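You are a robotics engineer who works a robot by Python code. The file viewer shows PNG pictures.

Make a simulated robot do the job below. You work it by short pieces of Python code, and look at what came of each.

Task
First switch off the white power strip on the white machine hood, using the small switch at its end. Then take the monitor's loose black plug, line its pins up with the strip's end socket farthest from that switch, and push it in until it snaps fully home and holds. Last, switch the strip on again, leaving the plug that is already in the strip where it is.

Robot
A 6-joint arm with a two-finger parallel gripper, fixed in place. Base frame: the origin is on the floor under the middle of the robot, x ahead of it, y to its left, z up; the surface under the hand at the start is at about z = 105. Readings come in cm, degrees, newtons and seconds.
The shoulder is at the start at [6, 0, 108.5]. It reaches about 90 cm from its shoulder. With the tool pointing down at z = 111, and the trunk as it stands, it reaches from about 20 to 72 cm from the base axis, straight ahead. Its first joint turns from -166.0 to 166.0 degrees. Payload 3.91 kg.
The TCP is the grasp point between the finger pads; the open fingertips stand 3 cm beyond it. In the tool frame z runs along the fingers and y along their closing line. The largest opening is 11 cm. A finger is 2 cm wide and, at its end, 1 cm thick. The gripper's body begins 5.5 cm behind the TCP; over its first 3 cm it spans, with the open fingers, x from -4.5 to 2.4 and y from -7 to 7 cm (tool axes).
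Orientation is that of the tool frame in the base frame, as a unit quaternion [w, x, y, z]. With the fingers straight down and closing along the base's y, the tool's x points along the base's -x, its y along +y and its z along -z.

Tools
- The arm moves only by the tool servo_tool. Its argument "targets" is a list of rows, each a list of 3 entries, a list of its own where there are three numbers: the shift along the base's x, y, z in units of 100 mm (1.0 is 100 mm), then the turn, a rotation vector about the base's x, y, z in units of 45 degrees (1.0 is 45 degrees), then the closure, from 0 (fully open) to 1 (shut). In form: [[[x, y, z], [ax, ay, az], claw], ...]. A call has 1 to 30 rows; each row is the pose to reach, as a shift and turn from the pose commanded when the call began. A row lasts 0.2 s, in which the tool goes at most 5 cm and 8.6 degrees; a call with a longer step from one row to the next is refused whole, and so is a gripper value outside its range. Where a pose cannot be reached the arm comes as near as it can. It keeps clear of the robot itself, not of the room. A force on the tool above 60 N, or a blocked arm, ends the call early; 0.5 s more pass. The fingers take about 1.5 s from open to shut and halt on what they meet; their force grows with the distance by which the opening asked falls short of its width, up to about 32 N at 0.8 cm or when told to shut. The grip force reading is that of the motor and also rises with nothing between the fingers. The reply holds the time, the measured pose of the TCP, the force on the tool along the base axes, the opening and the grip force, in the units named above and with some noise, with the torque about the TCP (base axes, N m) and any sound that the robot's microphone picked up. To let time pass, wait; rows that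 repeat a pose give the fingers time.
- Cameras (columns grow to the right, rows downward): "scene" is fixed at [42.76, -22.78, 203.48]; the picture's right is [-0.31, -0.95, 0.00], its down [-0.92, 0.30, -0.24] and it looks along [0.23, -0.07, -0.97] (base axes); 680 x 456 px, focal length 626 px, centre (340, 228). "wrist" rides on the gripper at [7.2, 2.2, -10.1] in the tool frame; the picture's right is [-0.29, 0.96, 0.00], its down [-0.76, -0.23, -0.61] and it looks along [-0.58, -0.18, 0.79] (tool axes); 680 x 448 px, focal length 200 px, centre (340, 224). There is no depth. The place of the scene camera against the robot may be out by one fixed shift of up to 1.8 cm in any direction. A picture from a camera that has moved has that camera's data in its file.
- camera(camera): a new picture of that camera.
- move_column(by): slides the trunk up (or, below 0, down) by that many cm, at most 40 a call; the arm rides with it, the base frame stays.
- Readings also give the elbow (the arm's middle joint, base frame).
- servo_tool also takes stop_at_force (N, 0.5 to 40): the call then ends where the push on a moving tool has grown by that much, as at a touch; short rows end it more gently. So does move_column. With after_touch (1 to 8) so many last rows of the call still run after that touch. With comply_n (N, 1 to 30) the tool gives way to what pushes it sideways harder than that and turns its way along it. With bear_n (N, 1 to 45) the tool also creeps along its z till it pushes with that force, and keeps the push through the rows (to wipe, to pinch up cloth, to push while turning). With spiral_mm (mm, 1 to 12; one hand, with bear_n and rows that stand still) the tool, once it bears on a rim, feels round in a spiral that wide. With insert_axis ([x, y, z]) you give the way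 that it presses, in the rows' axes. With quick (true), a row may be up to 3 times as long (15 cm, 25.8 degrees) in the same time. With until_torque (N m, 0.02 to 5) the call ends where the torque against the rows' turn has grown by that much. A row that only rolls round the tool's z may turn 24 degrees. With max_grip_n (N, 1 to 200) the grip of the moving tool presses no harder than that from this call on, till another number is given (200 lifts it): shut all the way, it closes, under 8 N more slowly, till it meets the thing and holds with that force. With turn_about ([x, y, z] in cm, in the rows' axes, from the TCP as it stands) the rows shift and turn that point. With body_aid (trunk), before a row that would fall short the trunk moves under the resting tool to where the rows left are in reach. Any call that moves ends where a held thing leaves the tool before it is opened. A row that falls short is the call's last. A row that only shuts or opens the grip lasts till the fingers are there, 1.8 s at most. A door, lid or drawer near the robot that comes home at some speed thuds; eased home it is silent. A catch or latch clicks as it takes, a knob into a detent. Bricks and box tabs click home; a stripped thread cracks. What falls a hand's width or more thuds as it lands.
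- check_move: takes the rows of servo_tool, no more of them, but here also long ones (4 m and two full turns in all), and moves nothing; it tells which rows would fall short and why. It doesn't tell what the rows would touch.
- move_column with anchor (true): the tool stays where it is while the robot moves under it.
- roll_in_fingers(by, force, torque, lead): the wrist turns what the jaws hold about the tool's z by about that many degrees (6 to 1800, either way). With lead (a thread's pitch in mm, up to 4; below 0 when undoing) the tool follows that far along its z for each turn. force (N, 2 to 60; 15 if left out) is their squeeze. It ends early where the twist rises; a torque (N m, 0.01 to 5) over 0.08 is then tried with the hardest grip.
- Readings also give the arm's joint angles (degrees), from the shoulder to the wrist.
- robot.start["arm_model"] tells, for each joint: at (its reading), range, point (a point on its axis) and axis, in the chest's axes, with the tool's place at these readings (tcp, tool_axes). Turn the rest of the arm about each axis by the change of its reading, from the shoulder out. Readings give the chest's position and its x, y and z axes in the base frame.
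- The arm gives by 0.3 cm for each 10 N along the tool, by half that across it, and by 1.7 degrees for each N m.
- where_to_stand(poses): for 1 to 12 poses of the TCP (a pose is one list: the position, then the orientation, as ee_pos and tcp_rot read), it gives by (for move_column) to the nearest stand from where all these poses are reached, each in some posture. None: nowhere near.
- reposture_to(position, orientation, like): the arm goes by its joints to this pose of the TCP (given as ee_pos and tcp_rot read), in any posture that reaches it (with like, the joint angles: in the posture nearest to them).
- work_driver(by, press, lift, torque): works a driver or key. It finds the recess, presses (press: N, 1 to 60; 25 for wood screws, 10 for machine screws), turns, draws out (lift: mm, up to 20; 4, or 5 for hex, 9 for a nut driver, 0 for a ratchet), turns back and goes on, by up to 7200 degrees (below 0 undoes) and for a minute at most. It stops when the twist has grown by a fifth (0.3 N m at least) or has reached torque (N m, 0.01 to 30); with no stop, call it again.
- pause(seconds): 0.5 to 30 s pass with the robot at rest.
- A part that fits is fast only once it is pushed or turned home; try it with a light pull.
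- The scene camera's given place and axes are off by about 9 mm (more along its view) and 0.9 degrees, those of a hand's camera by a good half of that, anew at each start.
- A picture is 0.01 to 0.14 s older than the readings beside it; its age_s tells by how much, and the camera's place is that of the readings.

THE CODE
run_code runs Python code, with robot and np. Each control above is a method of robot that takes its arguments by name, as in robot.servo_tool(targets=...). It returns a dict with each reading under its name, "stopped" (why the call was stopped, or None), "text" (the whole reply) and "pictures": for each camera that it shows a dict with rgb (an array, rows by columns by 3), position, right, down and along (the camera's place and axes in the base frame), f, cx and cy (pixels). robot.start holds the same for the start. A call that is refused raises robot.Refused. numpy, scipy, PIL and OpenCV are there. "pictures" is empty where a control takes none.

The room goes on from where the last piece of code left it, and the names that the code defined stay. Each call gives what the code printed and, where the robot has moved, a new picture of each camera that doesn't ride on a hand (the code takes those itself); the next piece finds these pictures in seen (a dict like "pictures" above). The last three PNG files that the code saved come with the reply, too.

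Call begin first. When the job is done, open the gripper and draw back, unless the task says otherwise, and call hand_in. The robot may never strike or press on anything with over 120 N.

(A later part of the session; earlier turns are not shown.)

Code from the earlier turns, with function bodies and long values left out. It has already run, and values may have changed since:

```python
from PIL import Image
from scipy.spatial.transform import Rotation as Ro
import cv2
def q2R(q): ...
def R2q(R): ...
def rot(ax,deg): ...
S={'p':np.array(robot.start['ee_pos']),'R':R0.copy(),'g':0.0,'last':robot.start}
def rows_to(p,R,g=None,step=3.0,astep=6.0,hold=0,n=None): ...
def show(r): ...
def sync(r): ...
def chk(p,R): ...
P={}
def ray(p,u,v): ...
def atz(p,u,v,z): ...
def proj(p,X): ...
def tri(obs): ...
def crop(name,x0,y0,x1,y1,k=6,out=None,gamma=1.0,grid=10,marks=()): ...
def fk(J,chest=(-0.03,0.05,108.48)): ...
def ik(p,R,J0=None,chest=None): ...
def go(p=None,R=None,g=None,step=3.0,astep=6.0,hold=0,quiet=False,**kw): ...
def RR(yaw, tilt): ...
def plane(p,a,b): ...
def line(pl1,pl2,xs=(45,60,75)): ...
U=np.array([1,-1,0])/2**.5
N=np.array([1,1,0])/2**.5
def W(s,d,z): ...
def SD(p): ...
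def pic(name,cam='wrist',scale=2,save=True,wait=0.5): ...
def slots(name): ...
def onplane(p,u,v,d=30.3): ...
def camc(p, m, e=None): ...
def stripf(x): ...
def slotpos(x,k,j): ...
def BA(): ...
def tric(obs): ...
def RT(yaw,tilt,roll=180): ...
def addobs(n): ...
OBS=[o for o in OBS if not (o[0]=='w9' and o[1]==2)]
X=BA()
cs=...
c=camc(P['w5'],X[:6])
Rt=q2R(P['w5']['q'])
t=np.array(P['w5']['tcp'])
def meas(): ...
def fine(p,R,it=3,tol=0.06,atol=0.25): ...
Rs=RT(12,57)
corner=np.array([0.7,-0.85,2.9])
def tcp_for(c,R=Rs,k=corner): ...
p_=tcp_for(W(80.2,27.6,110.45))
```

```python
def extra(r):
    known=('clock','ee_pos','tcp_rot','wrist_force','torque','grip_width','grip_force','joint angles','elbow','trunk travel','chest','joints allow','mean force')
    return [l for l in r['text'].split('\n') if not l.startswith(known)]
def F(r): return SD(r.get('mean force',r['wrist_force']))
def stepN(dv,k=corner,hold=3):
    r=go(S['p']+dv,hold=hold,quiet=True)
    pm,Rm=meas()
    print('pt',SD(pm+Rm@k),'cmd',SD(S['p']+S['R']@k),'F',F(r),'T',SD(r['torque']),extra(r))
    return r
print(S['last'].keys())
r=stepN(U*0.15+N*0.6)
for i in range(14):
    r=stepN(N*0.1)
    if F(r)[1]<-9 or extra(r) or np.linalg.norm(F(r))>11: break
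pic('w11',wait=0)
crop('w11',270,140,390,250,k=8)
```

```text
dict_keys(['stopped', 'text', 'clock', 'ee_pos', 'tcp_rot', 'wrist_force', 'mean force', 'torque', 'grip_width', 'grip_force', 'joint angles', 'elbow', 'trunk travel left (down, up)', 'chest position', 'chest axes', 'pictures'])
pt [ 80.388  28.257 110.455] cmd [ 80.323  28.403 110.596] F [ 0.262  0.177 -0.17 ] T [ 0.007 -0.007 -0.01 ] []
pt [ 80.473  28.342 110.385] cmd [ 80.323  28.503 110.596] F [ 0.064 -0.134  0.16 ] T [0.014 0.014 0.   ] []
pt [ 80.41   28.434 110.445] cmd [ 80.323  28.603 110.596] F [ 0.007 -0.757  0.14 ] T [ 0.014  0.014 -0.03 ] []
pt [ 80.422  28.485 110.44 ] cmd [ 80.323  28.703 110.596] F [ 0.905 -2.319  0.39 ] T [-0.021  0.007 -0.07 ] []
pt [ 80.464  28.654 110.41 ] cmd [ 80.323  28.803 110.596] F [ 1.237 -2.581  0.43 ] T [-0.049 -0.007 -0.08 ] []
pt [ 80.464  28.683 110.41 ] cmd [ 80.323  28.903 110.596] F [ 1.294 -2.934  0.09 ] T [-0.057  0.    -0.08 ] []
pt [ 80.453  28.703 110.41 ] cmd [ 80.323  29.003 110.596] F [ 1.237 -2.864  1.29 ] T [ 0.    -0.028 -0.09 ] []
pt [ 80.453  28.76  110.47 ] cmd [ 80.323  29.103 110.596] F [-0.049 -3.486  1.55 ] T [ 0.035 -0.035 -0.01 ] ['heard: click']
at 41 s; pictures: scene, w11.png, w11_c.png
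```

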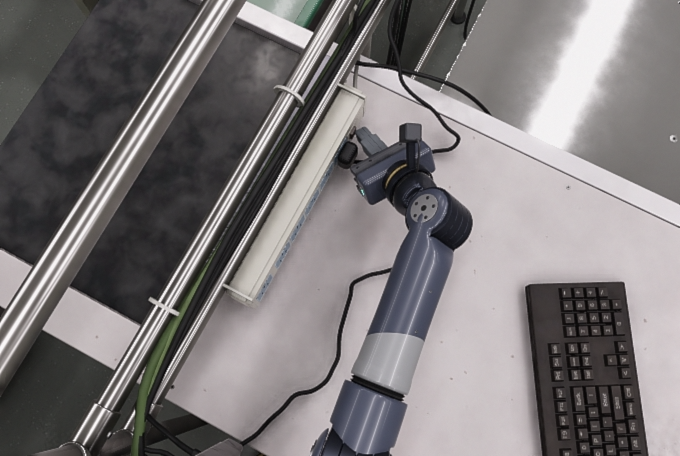

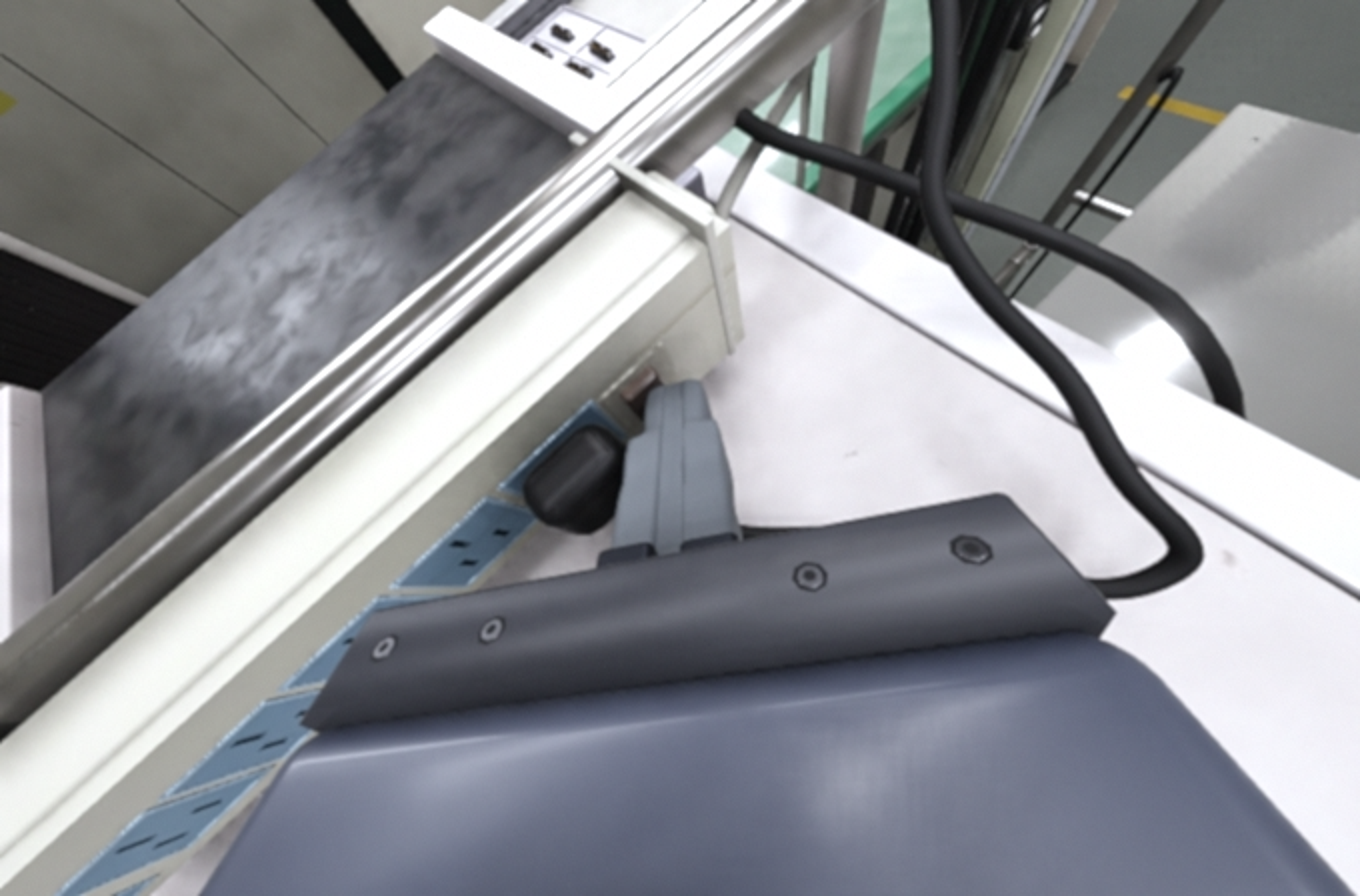

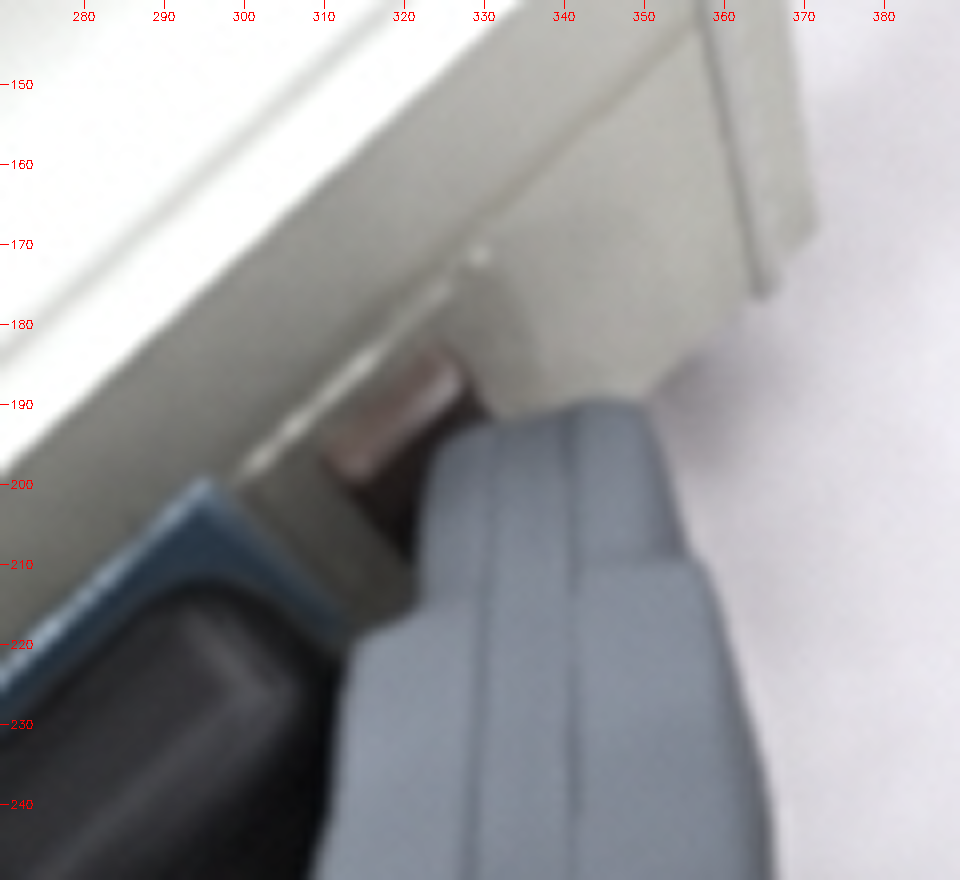

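```python
SWcmd=(S['p'].copy(),S['R'].copy())
r=go(S['p']-N*1.3-U*0.15,step=0.3,hold=3)
fine(tcp_for(W(80.2,27.6,110.45)),Rs)
pic('w12')
a=P['w10']['rgb'][160:215,290:345];b=P['w12']['rgb'][160:215,290:345]
Image.fromarray(cv2.resize(np.hstack([a,b]),None,fx=12,fy=12,interpolation=cv2.INTER_CUBIC)).save('cmp.png')
```

```text
t 42.7 pos [73.67, -38.58, 111.4] F [0.3, 0.4, -0.1] T [-0.02, -0.04, -0.02] w 0.0 23.5 J [39.7, 66.9, 0.0, 23.0, 50.3, 58.8, 113.4] elb [30.72, -20.73, 125.43] stop None
   >> mean force: [-0.13, -0.04, -0.02]
   >> joints allow a turn about the tool's z of: [60.0, -280.0]
   err 0.24 0.54
fine err [ 0.008 -0.035  0.042] [ 0.001 -0.055 -0.024] cmd off [-0.03   0.164  0.168]
at 43 s; pictures: scene, w12.png, cmp.png
```

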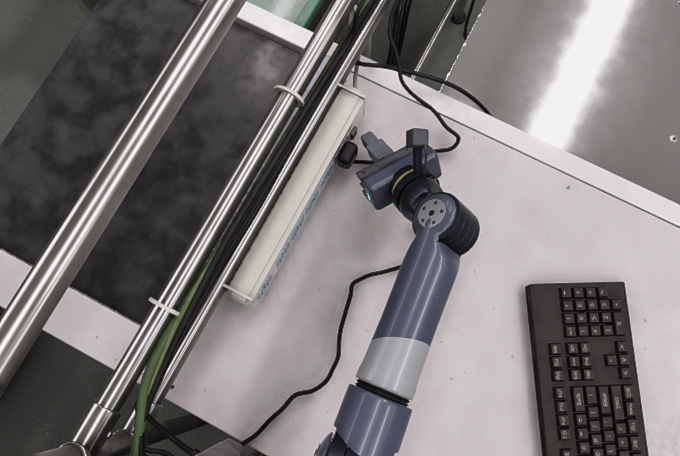

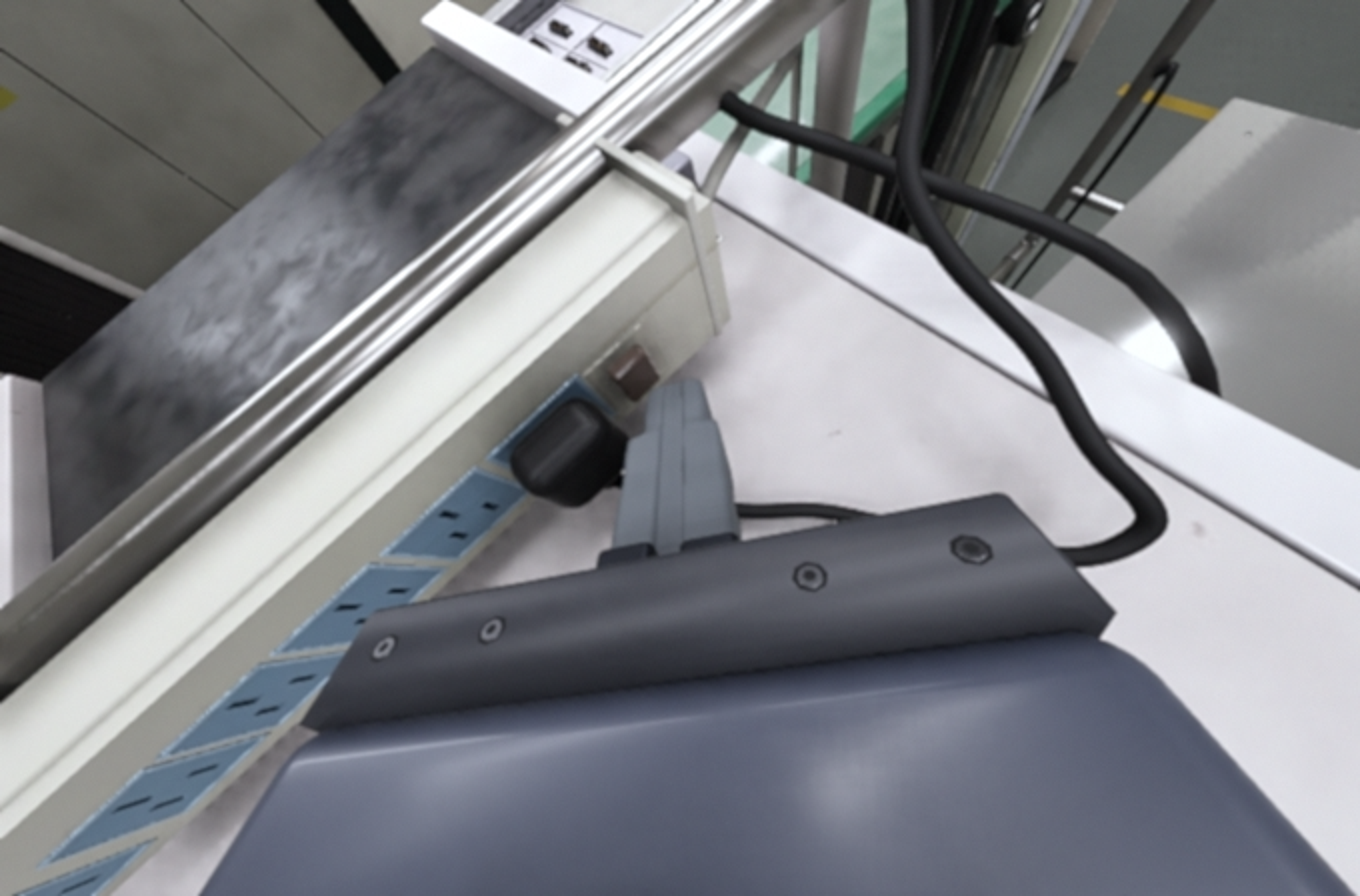

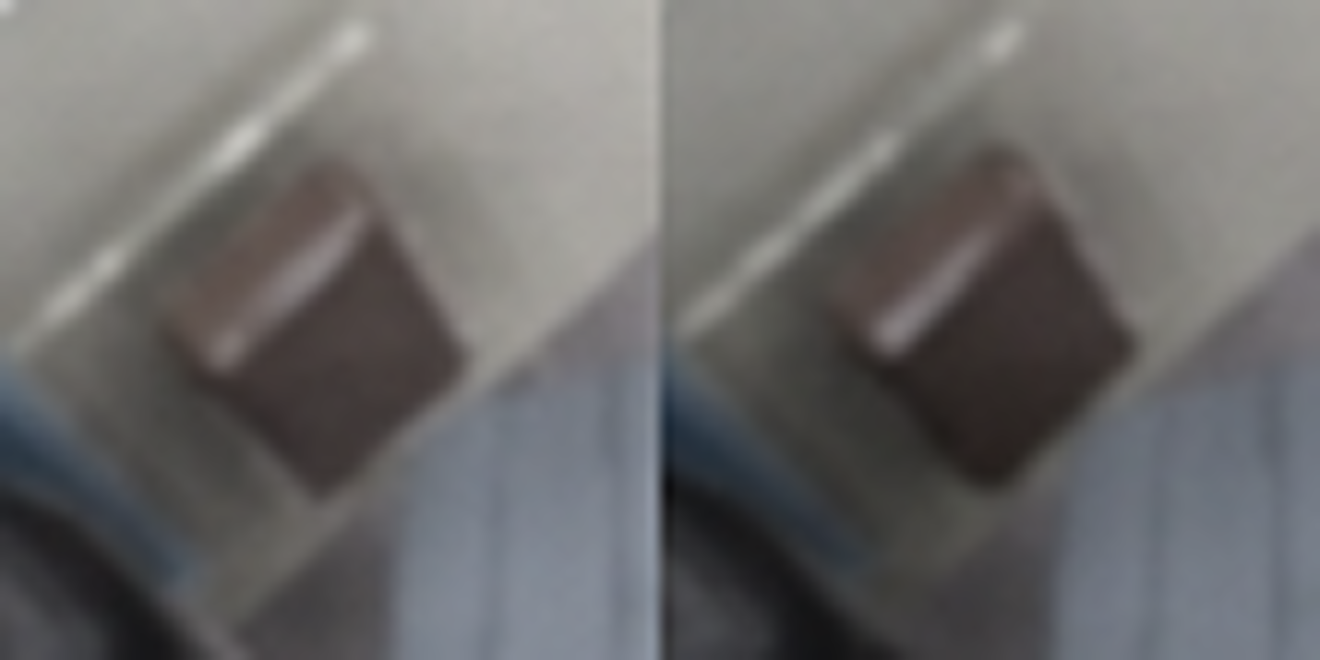

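```python
go(W(80,22,113),RT(8,50),step=1.5,hold=2)
fine(np.array(P['w9']['tcp']),q2R(P['w9']['q']))
pic('w13')
a=P['w9']['rgb'][60:260,220:350];b=P['w13']['rgb'][60:260,220:350]
Image.fromarray(cv2.resize(np.hstack([a,b]),None,fx=5,fy=5,interpolation=cv2.INTER_CUBIC)).save('cmp.png')
for n in ('w9','w13'):
    print(n,P[n]['rgb'][173:180,287:294].reshape(-1,3).mean(0),P[n]['rgb'][150:157,300:307].reshape(-1,3).mean(0))
pic('s1','scene',save=False)
a=P['s0']['rgb'][80:180,310:390];b=P['s1']['rgb'][80:180,310:390]
Image.fromarray(cv2.resize(np.hstack([a,b]),None,fx=8,fy=8,interpolation=cv2.INTER_CUBIC)).save('cmp2.png')
```

```text
t 44.3 pos [72.09, -41.13, 112.76] F [0.3, 0.0, 0.0] T [0.01, 0.0, 0.0] w 0.0 23.6 J [40.7, 68.2, 0.0, 14.5, 39.5, 65.2, 124.9] elb [30.75, -21.21, 124.85] stop None
   >> mean force: [-0.32, -0.25, -0.01]
   >> joints allow a turn about the tool's z of: [40.0, -290.0]
   err 0.27 0.23
fine err [ 0.014 -0.085  0.05 ] [0.452 0.184 0.084] cmd off [-0.019  0.122  0.232]
w9 [88.612 76.653 73.714] [167.184 165.02  160.02 ]
w13 [76.735 65.408 61.347] [166.714 164.49  159.796]
at 47 s; pictures: scene, w13.png, cmp.png, cmp2.png
```

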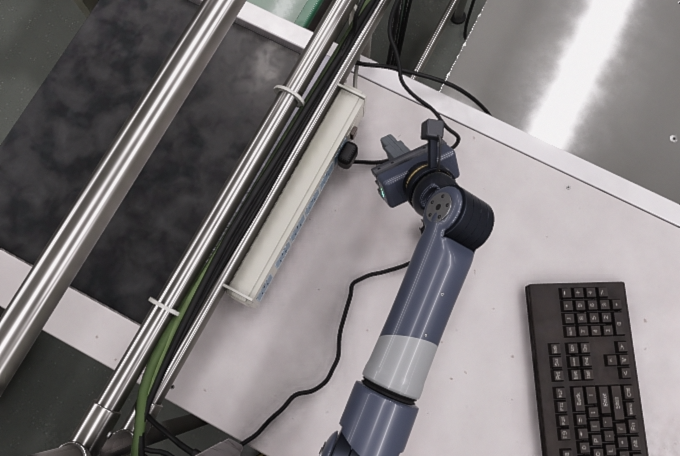

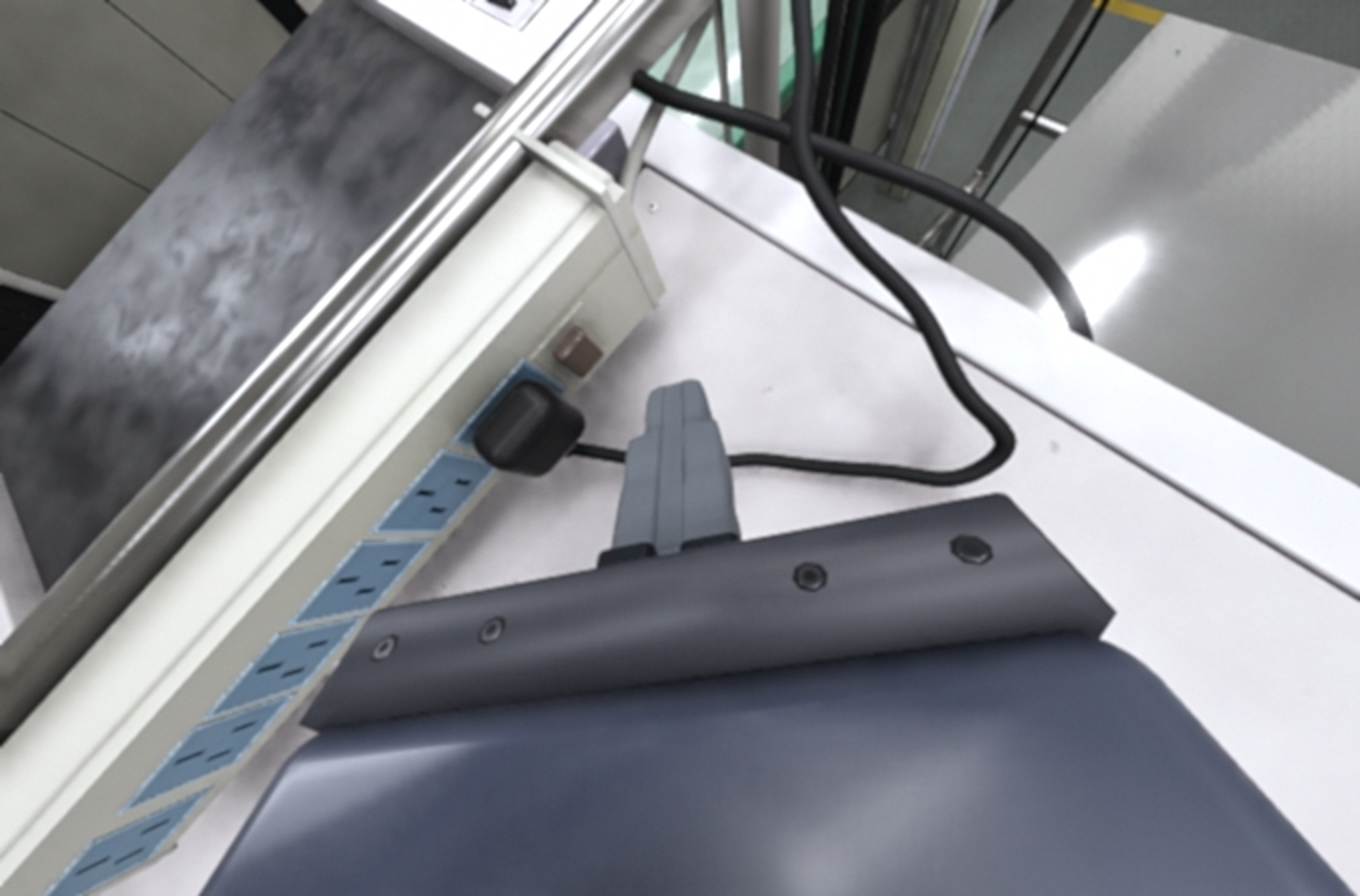

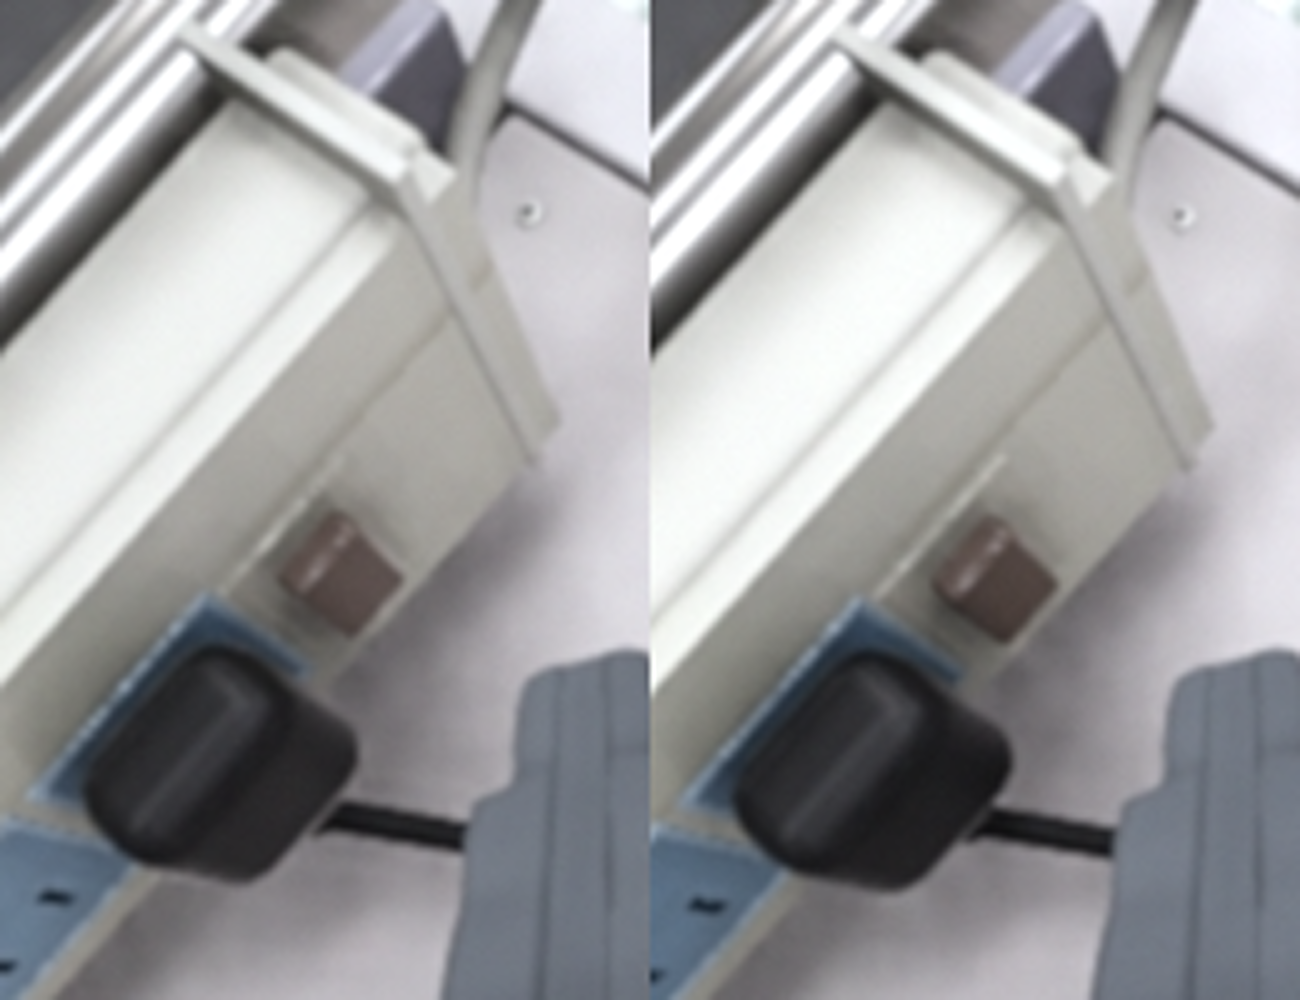

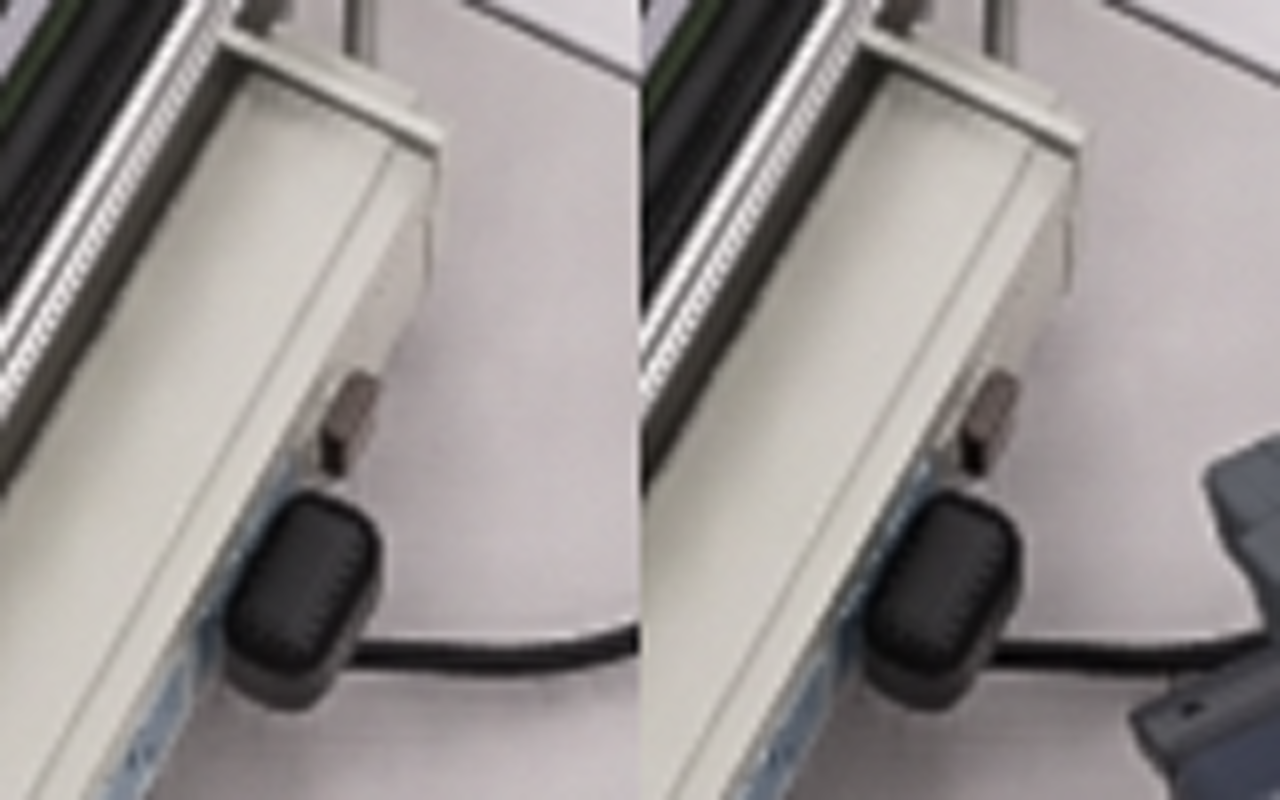

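```python
go(W(73,15,116),RT(10,35),step=2,quiet=True)
r=robot.move_column(by=6,anchor=True); show(r); S['last']=r; print(r['chest position'],r['trunk travel left (down, up)'])
sync(r)
go(g=0.3)
PL=np.array([59.9,-43.8,107.2])
for p_,R_ in [(PL+[0,0,7],RT(10,30)),(PL+[0,0,7],RT(35,20)),(PL+[0,0,2],RT(35,10)),(PL+[0,0,2],RT(35,20)),(PL+[0,0,2],rot([1,1,0],-8)@RT(35,15))]:
    print(p_,ik(p_,R_))
go(PL+[-1,0,7],RT(5,30),step=2,hold=1)
pic('p1')
```

```text
t 50.6 pos [62.25, -41.04, 115.68] F [-0.1, 0.4, 0.5] T [0.01, -0.01, 0.01] w 0.0 23.8 J [44.0, 56.2, 0.0, 36.2, 29.8, 68.3, 119.5] elb [26.48, -20.22, 137.18] stop None
[0.25, -0.01, 114.33] [-58.5, 0.5]
t 51.7 pos [62.35, -41.14, 115.78] F [0.5, 0.9, 0.7] T [0.0, -0.04, -0.02] w 7.7 0.1 J [43.9, 56.2, 0.0, 36.1, 29.7, 68.5, 119.7] elb [26.64, -19.86, 136.94] stop None
   >> mean force: [0.06, 0.31, 0.19]
   >> joints allow a turn about the tool's z of: [50.0, -290.0]
   err 0.17 0.19
[ 59.9 -43.8 114.2] (array([ 46.307,  58.596,   0.   ,  32.964,  25.867,  72.481, 119.285]), 0.0)
[ 59.9 -43.8 114.2] (array([ 44.959,  78.926,   0.   ,  -9.813,  20.533, 106.162, 106.638]), 0.04)
[ 59.9 -43.8 109.2] (array([ 42.107,  77.416,   0.   ,   0.341,   9.894,  99.83 , 104.789]), 0.0)
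[ 59.9 -43.8 109.2] (array([ 44.958,  72.988,   0.   ,  10.879,  19.7  ,  92.343, 101.509]), 0.0)
[ 59.9 -43.8 109.2] (array([43.481, 64.959,  0.   , 26.375, 14.814, 77.998, 98.737]), 0.0)
t 52.8 pos [58.83, -43.81, 114.4] F [1.3, 0.4, -0.1] T [0.02, -0.02, 0.02] w 7.7 0.0 J [46.4, 55.4, 0.0, 38.7, 25.0, 67.7, 122.9] elb [25.44, -20.59, 137.44] stop None
   >> joints allow a turn about the tool's z of: [50.0, -290.0]
   err 0.21 0.36
at 53 s; pictures: scene, p1.png
```

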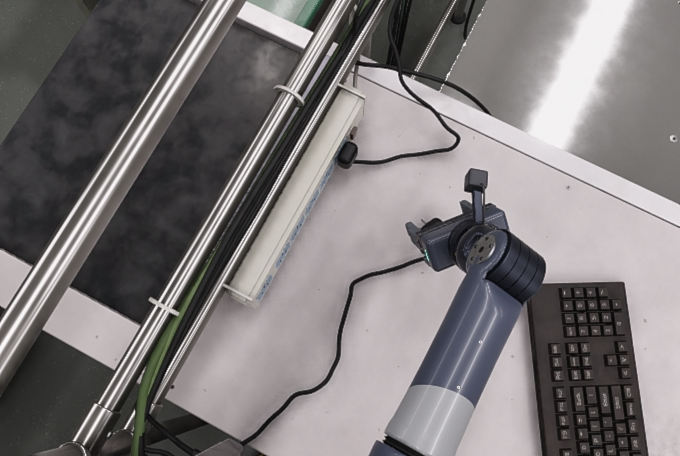

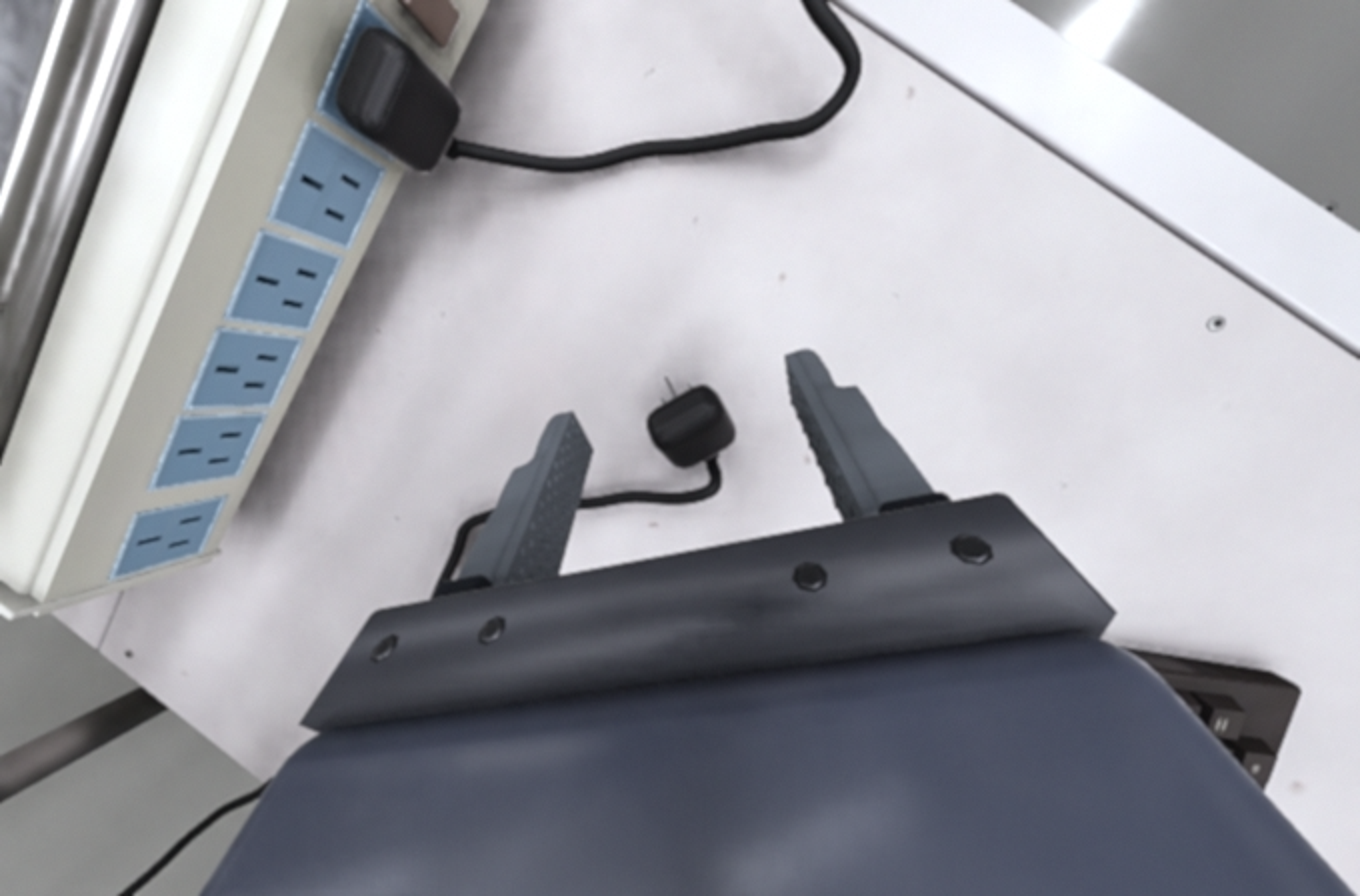

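```python
addobs('p1')
go(PL+[-5,4,11],RT(-20,30),quiet=True)
go(R=RT(-30,35,90),astep=8,quiet=True)
go(R=RR(-45,45),astep=8,g=0.0)
print(ik(PL+[-1.5,2,4],RR(-48,50)))
go(PL+[-1.5,2,4],RR(-48,50),step=1.5,hold=1)
pic('p2')
c=camc(P['p2'],X[:6]);u,v=proj(c,PL).astype(int)
crop('p2',u-45,v-40,u+45,v+40,k=11,gamma=0.7)
```

```text
p1 (np.float64(1.001046705329515), 4, 2)
p1 (np.float64(1.0818279333471956), 4, 1)
p1 (np.float64(0.9780667180111378), 4, 0)
p1 (np.float64(0.8195542516475887), 3, 1)
p1 (np.float64(0.9372444747049175), 3, 2)
p1 (np.float64(0.8557461123934751), 3, 0)
p1 (np.float64(0.9058426241510075), 2, 1)
p1 (np.float64(0.8221748856112752), 2, 2)
p1 (np.float64(0.6818058617732837), 2, 0)
p1 (np.float64(0.6132542702711303), 1, 1)
p1 (np.float64(0.7842463602121001), 1, 2)
p1 (np.float64(3.4920549715361533), 1, 2)
p1 (np.float64(1.200237990374158), 1, 0)
p1 (np.float64(1.6233301105893356), 0, 1)
p1 (np.float64(3.1984874158648506), 0, 2)
p1 (np.float64(0.7728885149402761), 0, 2)
p1 (np.float64(3.982775796697929), 0, 2)
t 60.5 pos [54.79, -39.88, 118.35] F [0.2, 0.6, -0.2] T [0.01, 0.0, -0.01] w 11.01 0.0 J [37.6, 33.7, 0.0, 74.8, -11.4, 27.4, 15.9] elb [20.11, -10.85, 146.4] stop None
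   >> joints allow a turn about the tool's z of: [150.0, -190.0]
   err 0.2 0.49
(array([ 35.913,  43.877,   0.   ,  73.803, -35.956,  15.843,  42.74 ]), 0.0)
t 62.1 pos [58.39, -41.82, 111.43] F [-0.4, -0.5, -0.1] T [-0.01, -0.03, -0.01] w 11.01 0.1 J [35.9, 43.8, 0.0, 73.4, -33.3, 16.3, 40.3] elb [24.55, -13.45, 142.62] stop None
   >> joints allow a turn about the tool's z of: [130.0, -210.0]
   err 0.23 0.62
at 63 s; pictures: scene, p2.png, p2_c.png
```

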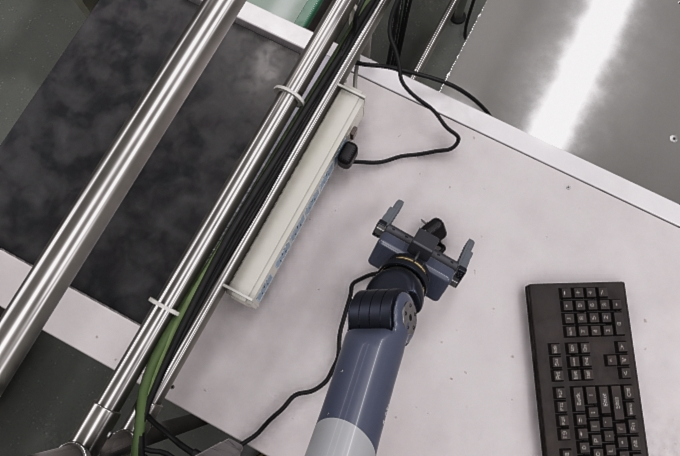

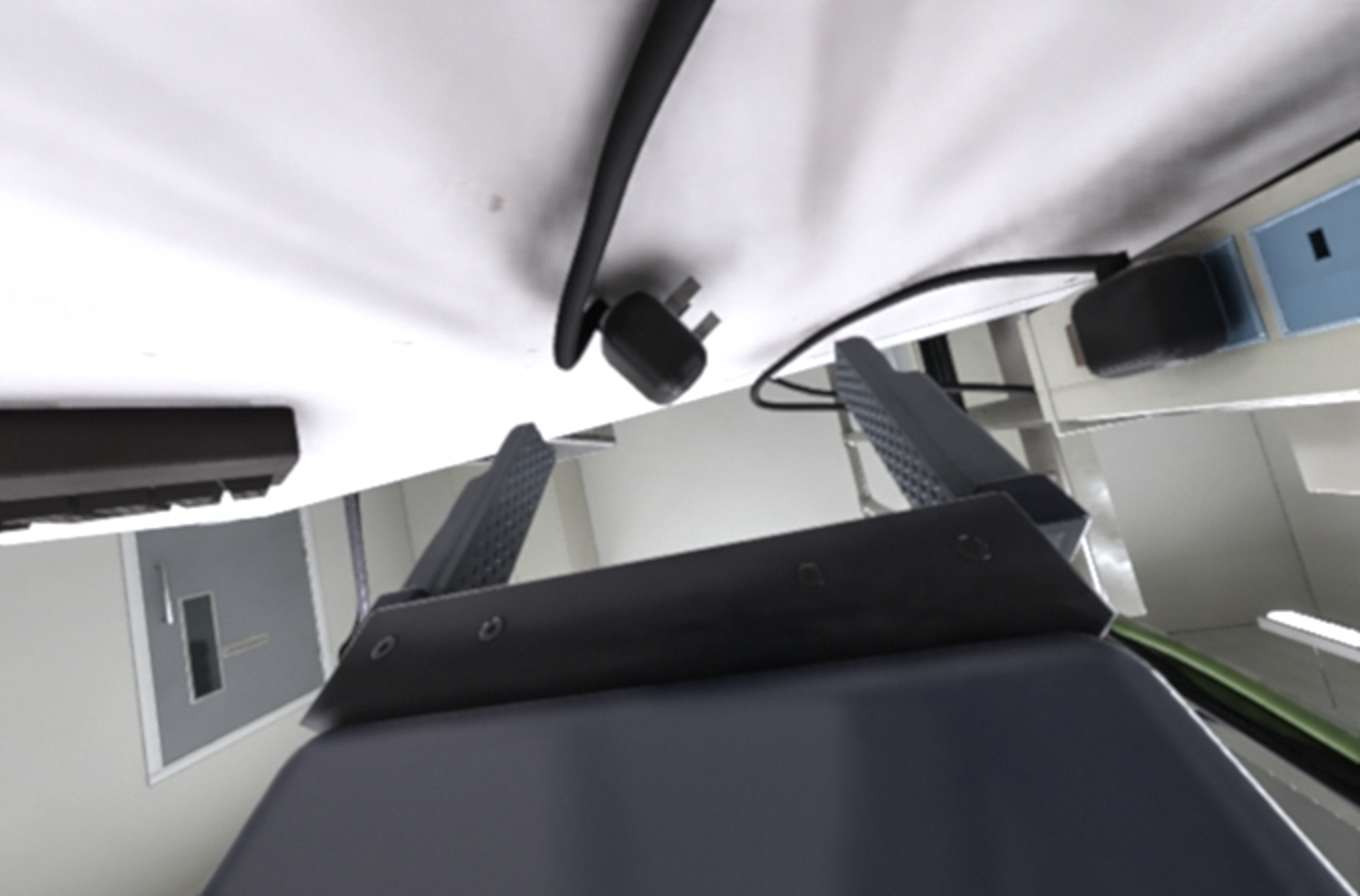

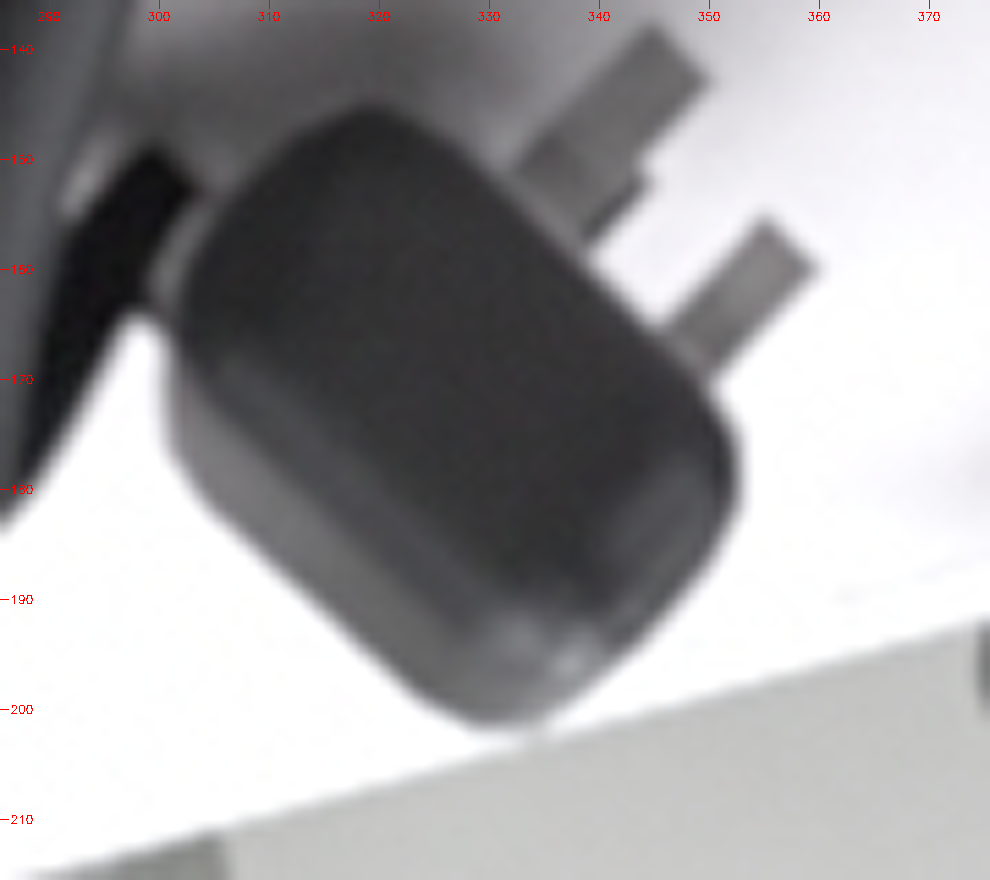

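```python
print(ik(PL+[1,2,4.5],RR(-80,45)))
go(PL+[1,2,4.5],RR(-80,45),step=1.5,astep=4,hold=1)
pic('p3',save=False)
c=camc(P['p3'],X[:6]);u,v=proj(c,PL).astype(int)
crop('p3',u-45,v-45,u+45,v+35,k=11,gamma=0.7)
go(PL+[-1,1,4.5],RR(-45,35),step=1.5,astep=4,hold=1)
go(PL+[-1,0,4.5],RR(-10,30),step=1.5,astep=4,hold=1)
pic('p4',save=False)
c=camc(P['p4'],X[:6]);u,v=proj(c,PL).astype(int)
crop('p4',u-45,v-45,u+45,v+35,k=11,gamma=0.7)
c=camc(P['p1'],X[:6]);u,v=proj(c,PL).astype(int)
crop('p1',u-35,v-35,u+35,v+35,k=13,gamma=0.7)
```

```text
(array([ 27.857,  53.533,   0.   ,  52.522, -44.946,  52.207,  73.739]), 0.0)
t 64.9 pos [61.05, -41.86, 111.68] F [-0.3, 0.0, 0.1] T [-0.01, 0.02, 0.0] w 11.01 0.1 J [27.8, 53.9, 0.0, 51.6, -44.5, 52.7, 73.7] elb [30.38, -12.9, 137.99] stop None
   >> joints allow a turn about the tool's z of: [90.0, -240.0]
   err 0.16 0.42
t 67.7 pos [58.88, -42.93, 111.76] F [-0.1, -0.2, -0.6] T [-0.04, -0.01, 0.0] w 11.01 0.2 J [37.8, 47.8, 0.0, 58.6, -6.8, 38.8, 11.4] elb [25.63, -15.09, 140.93] stop None
   >> joints allow a turn about the tool's z of: [160.0, -180.0]
   err 0.14 0.32
t 70.0 pos [58.91, -43.82, 111.78] F [0.0, 0.1, 0.7] T [-0.05, 0.02, -0.02] w 11.01 0.0 J [44.6, 53.3, 0.0, 46.9, 20.2, 56.1, -42.4] elb [25.32, -19.31, 138.48] stop None
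   >> joints allow a turn about the tool's z of: [210.0, -130.0]
   err 0.08 0.22
at 70 s; pictures: scene, p3_c.png, p4_c.png, p1_c.png
```

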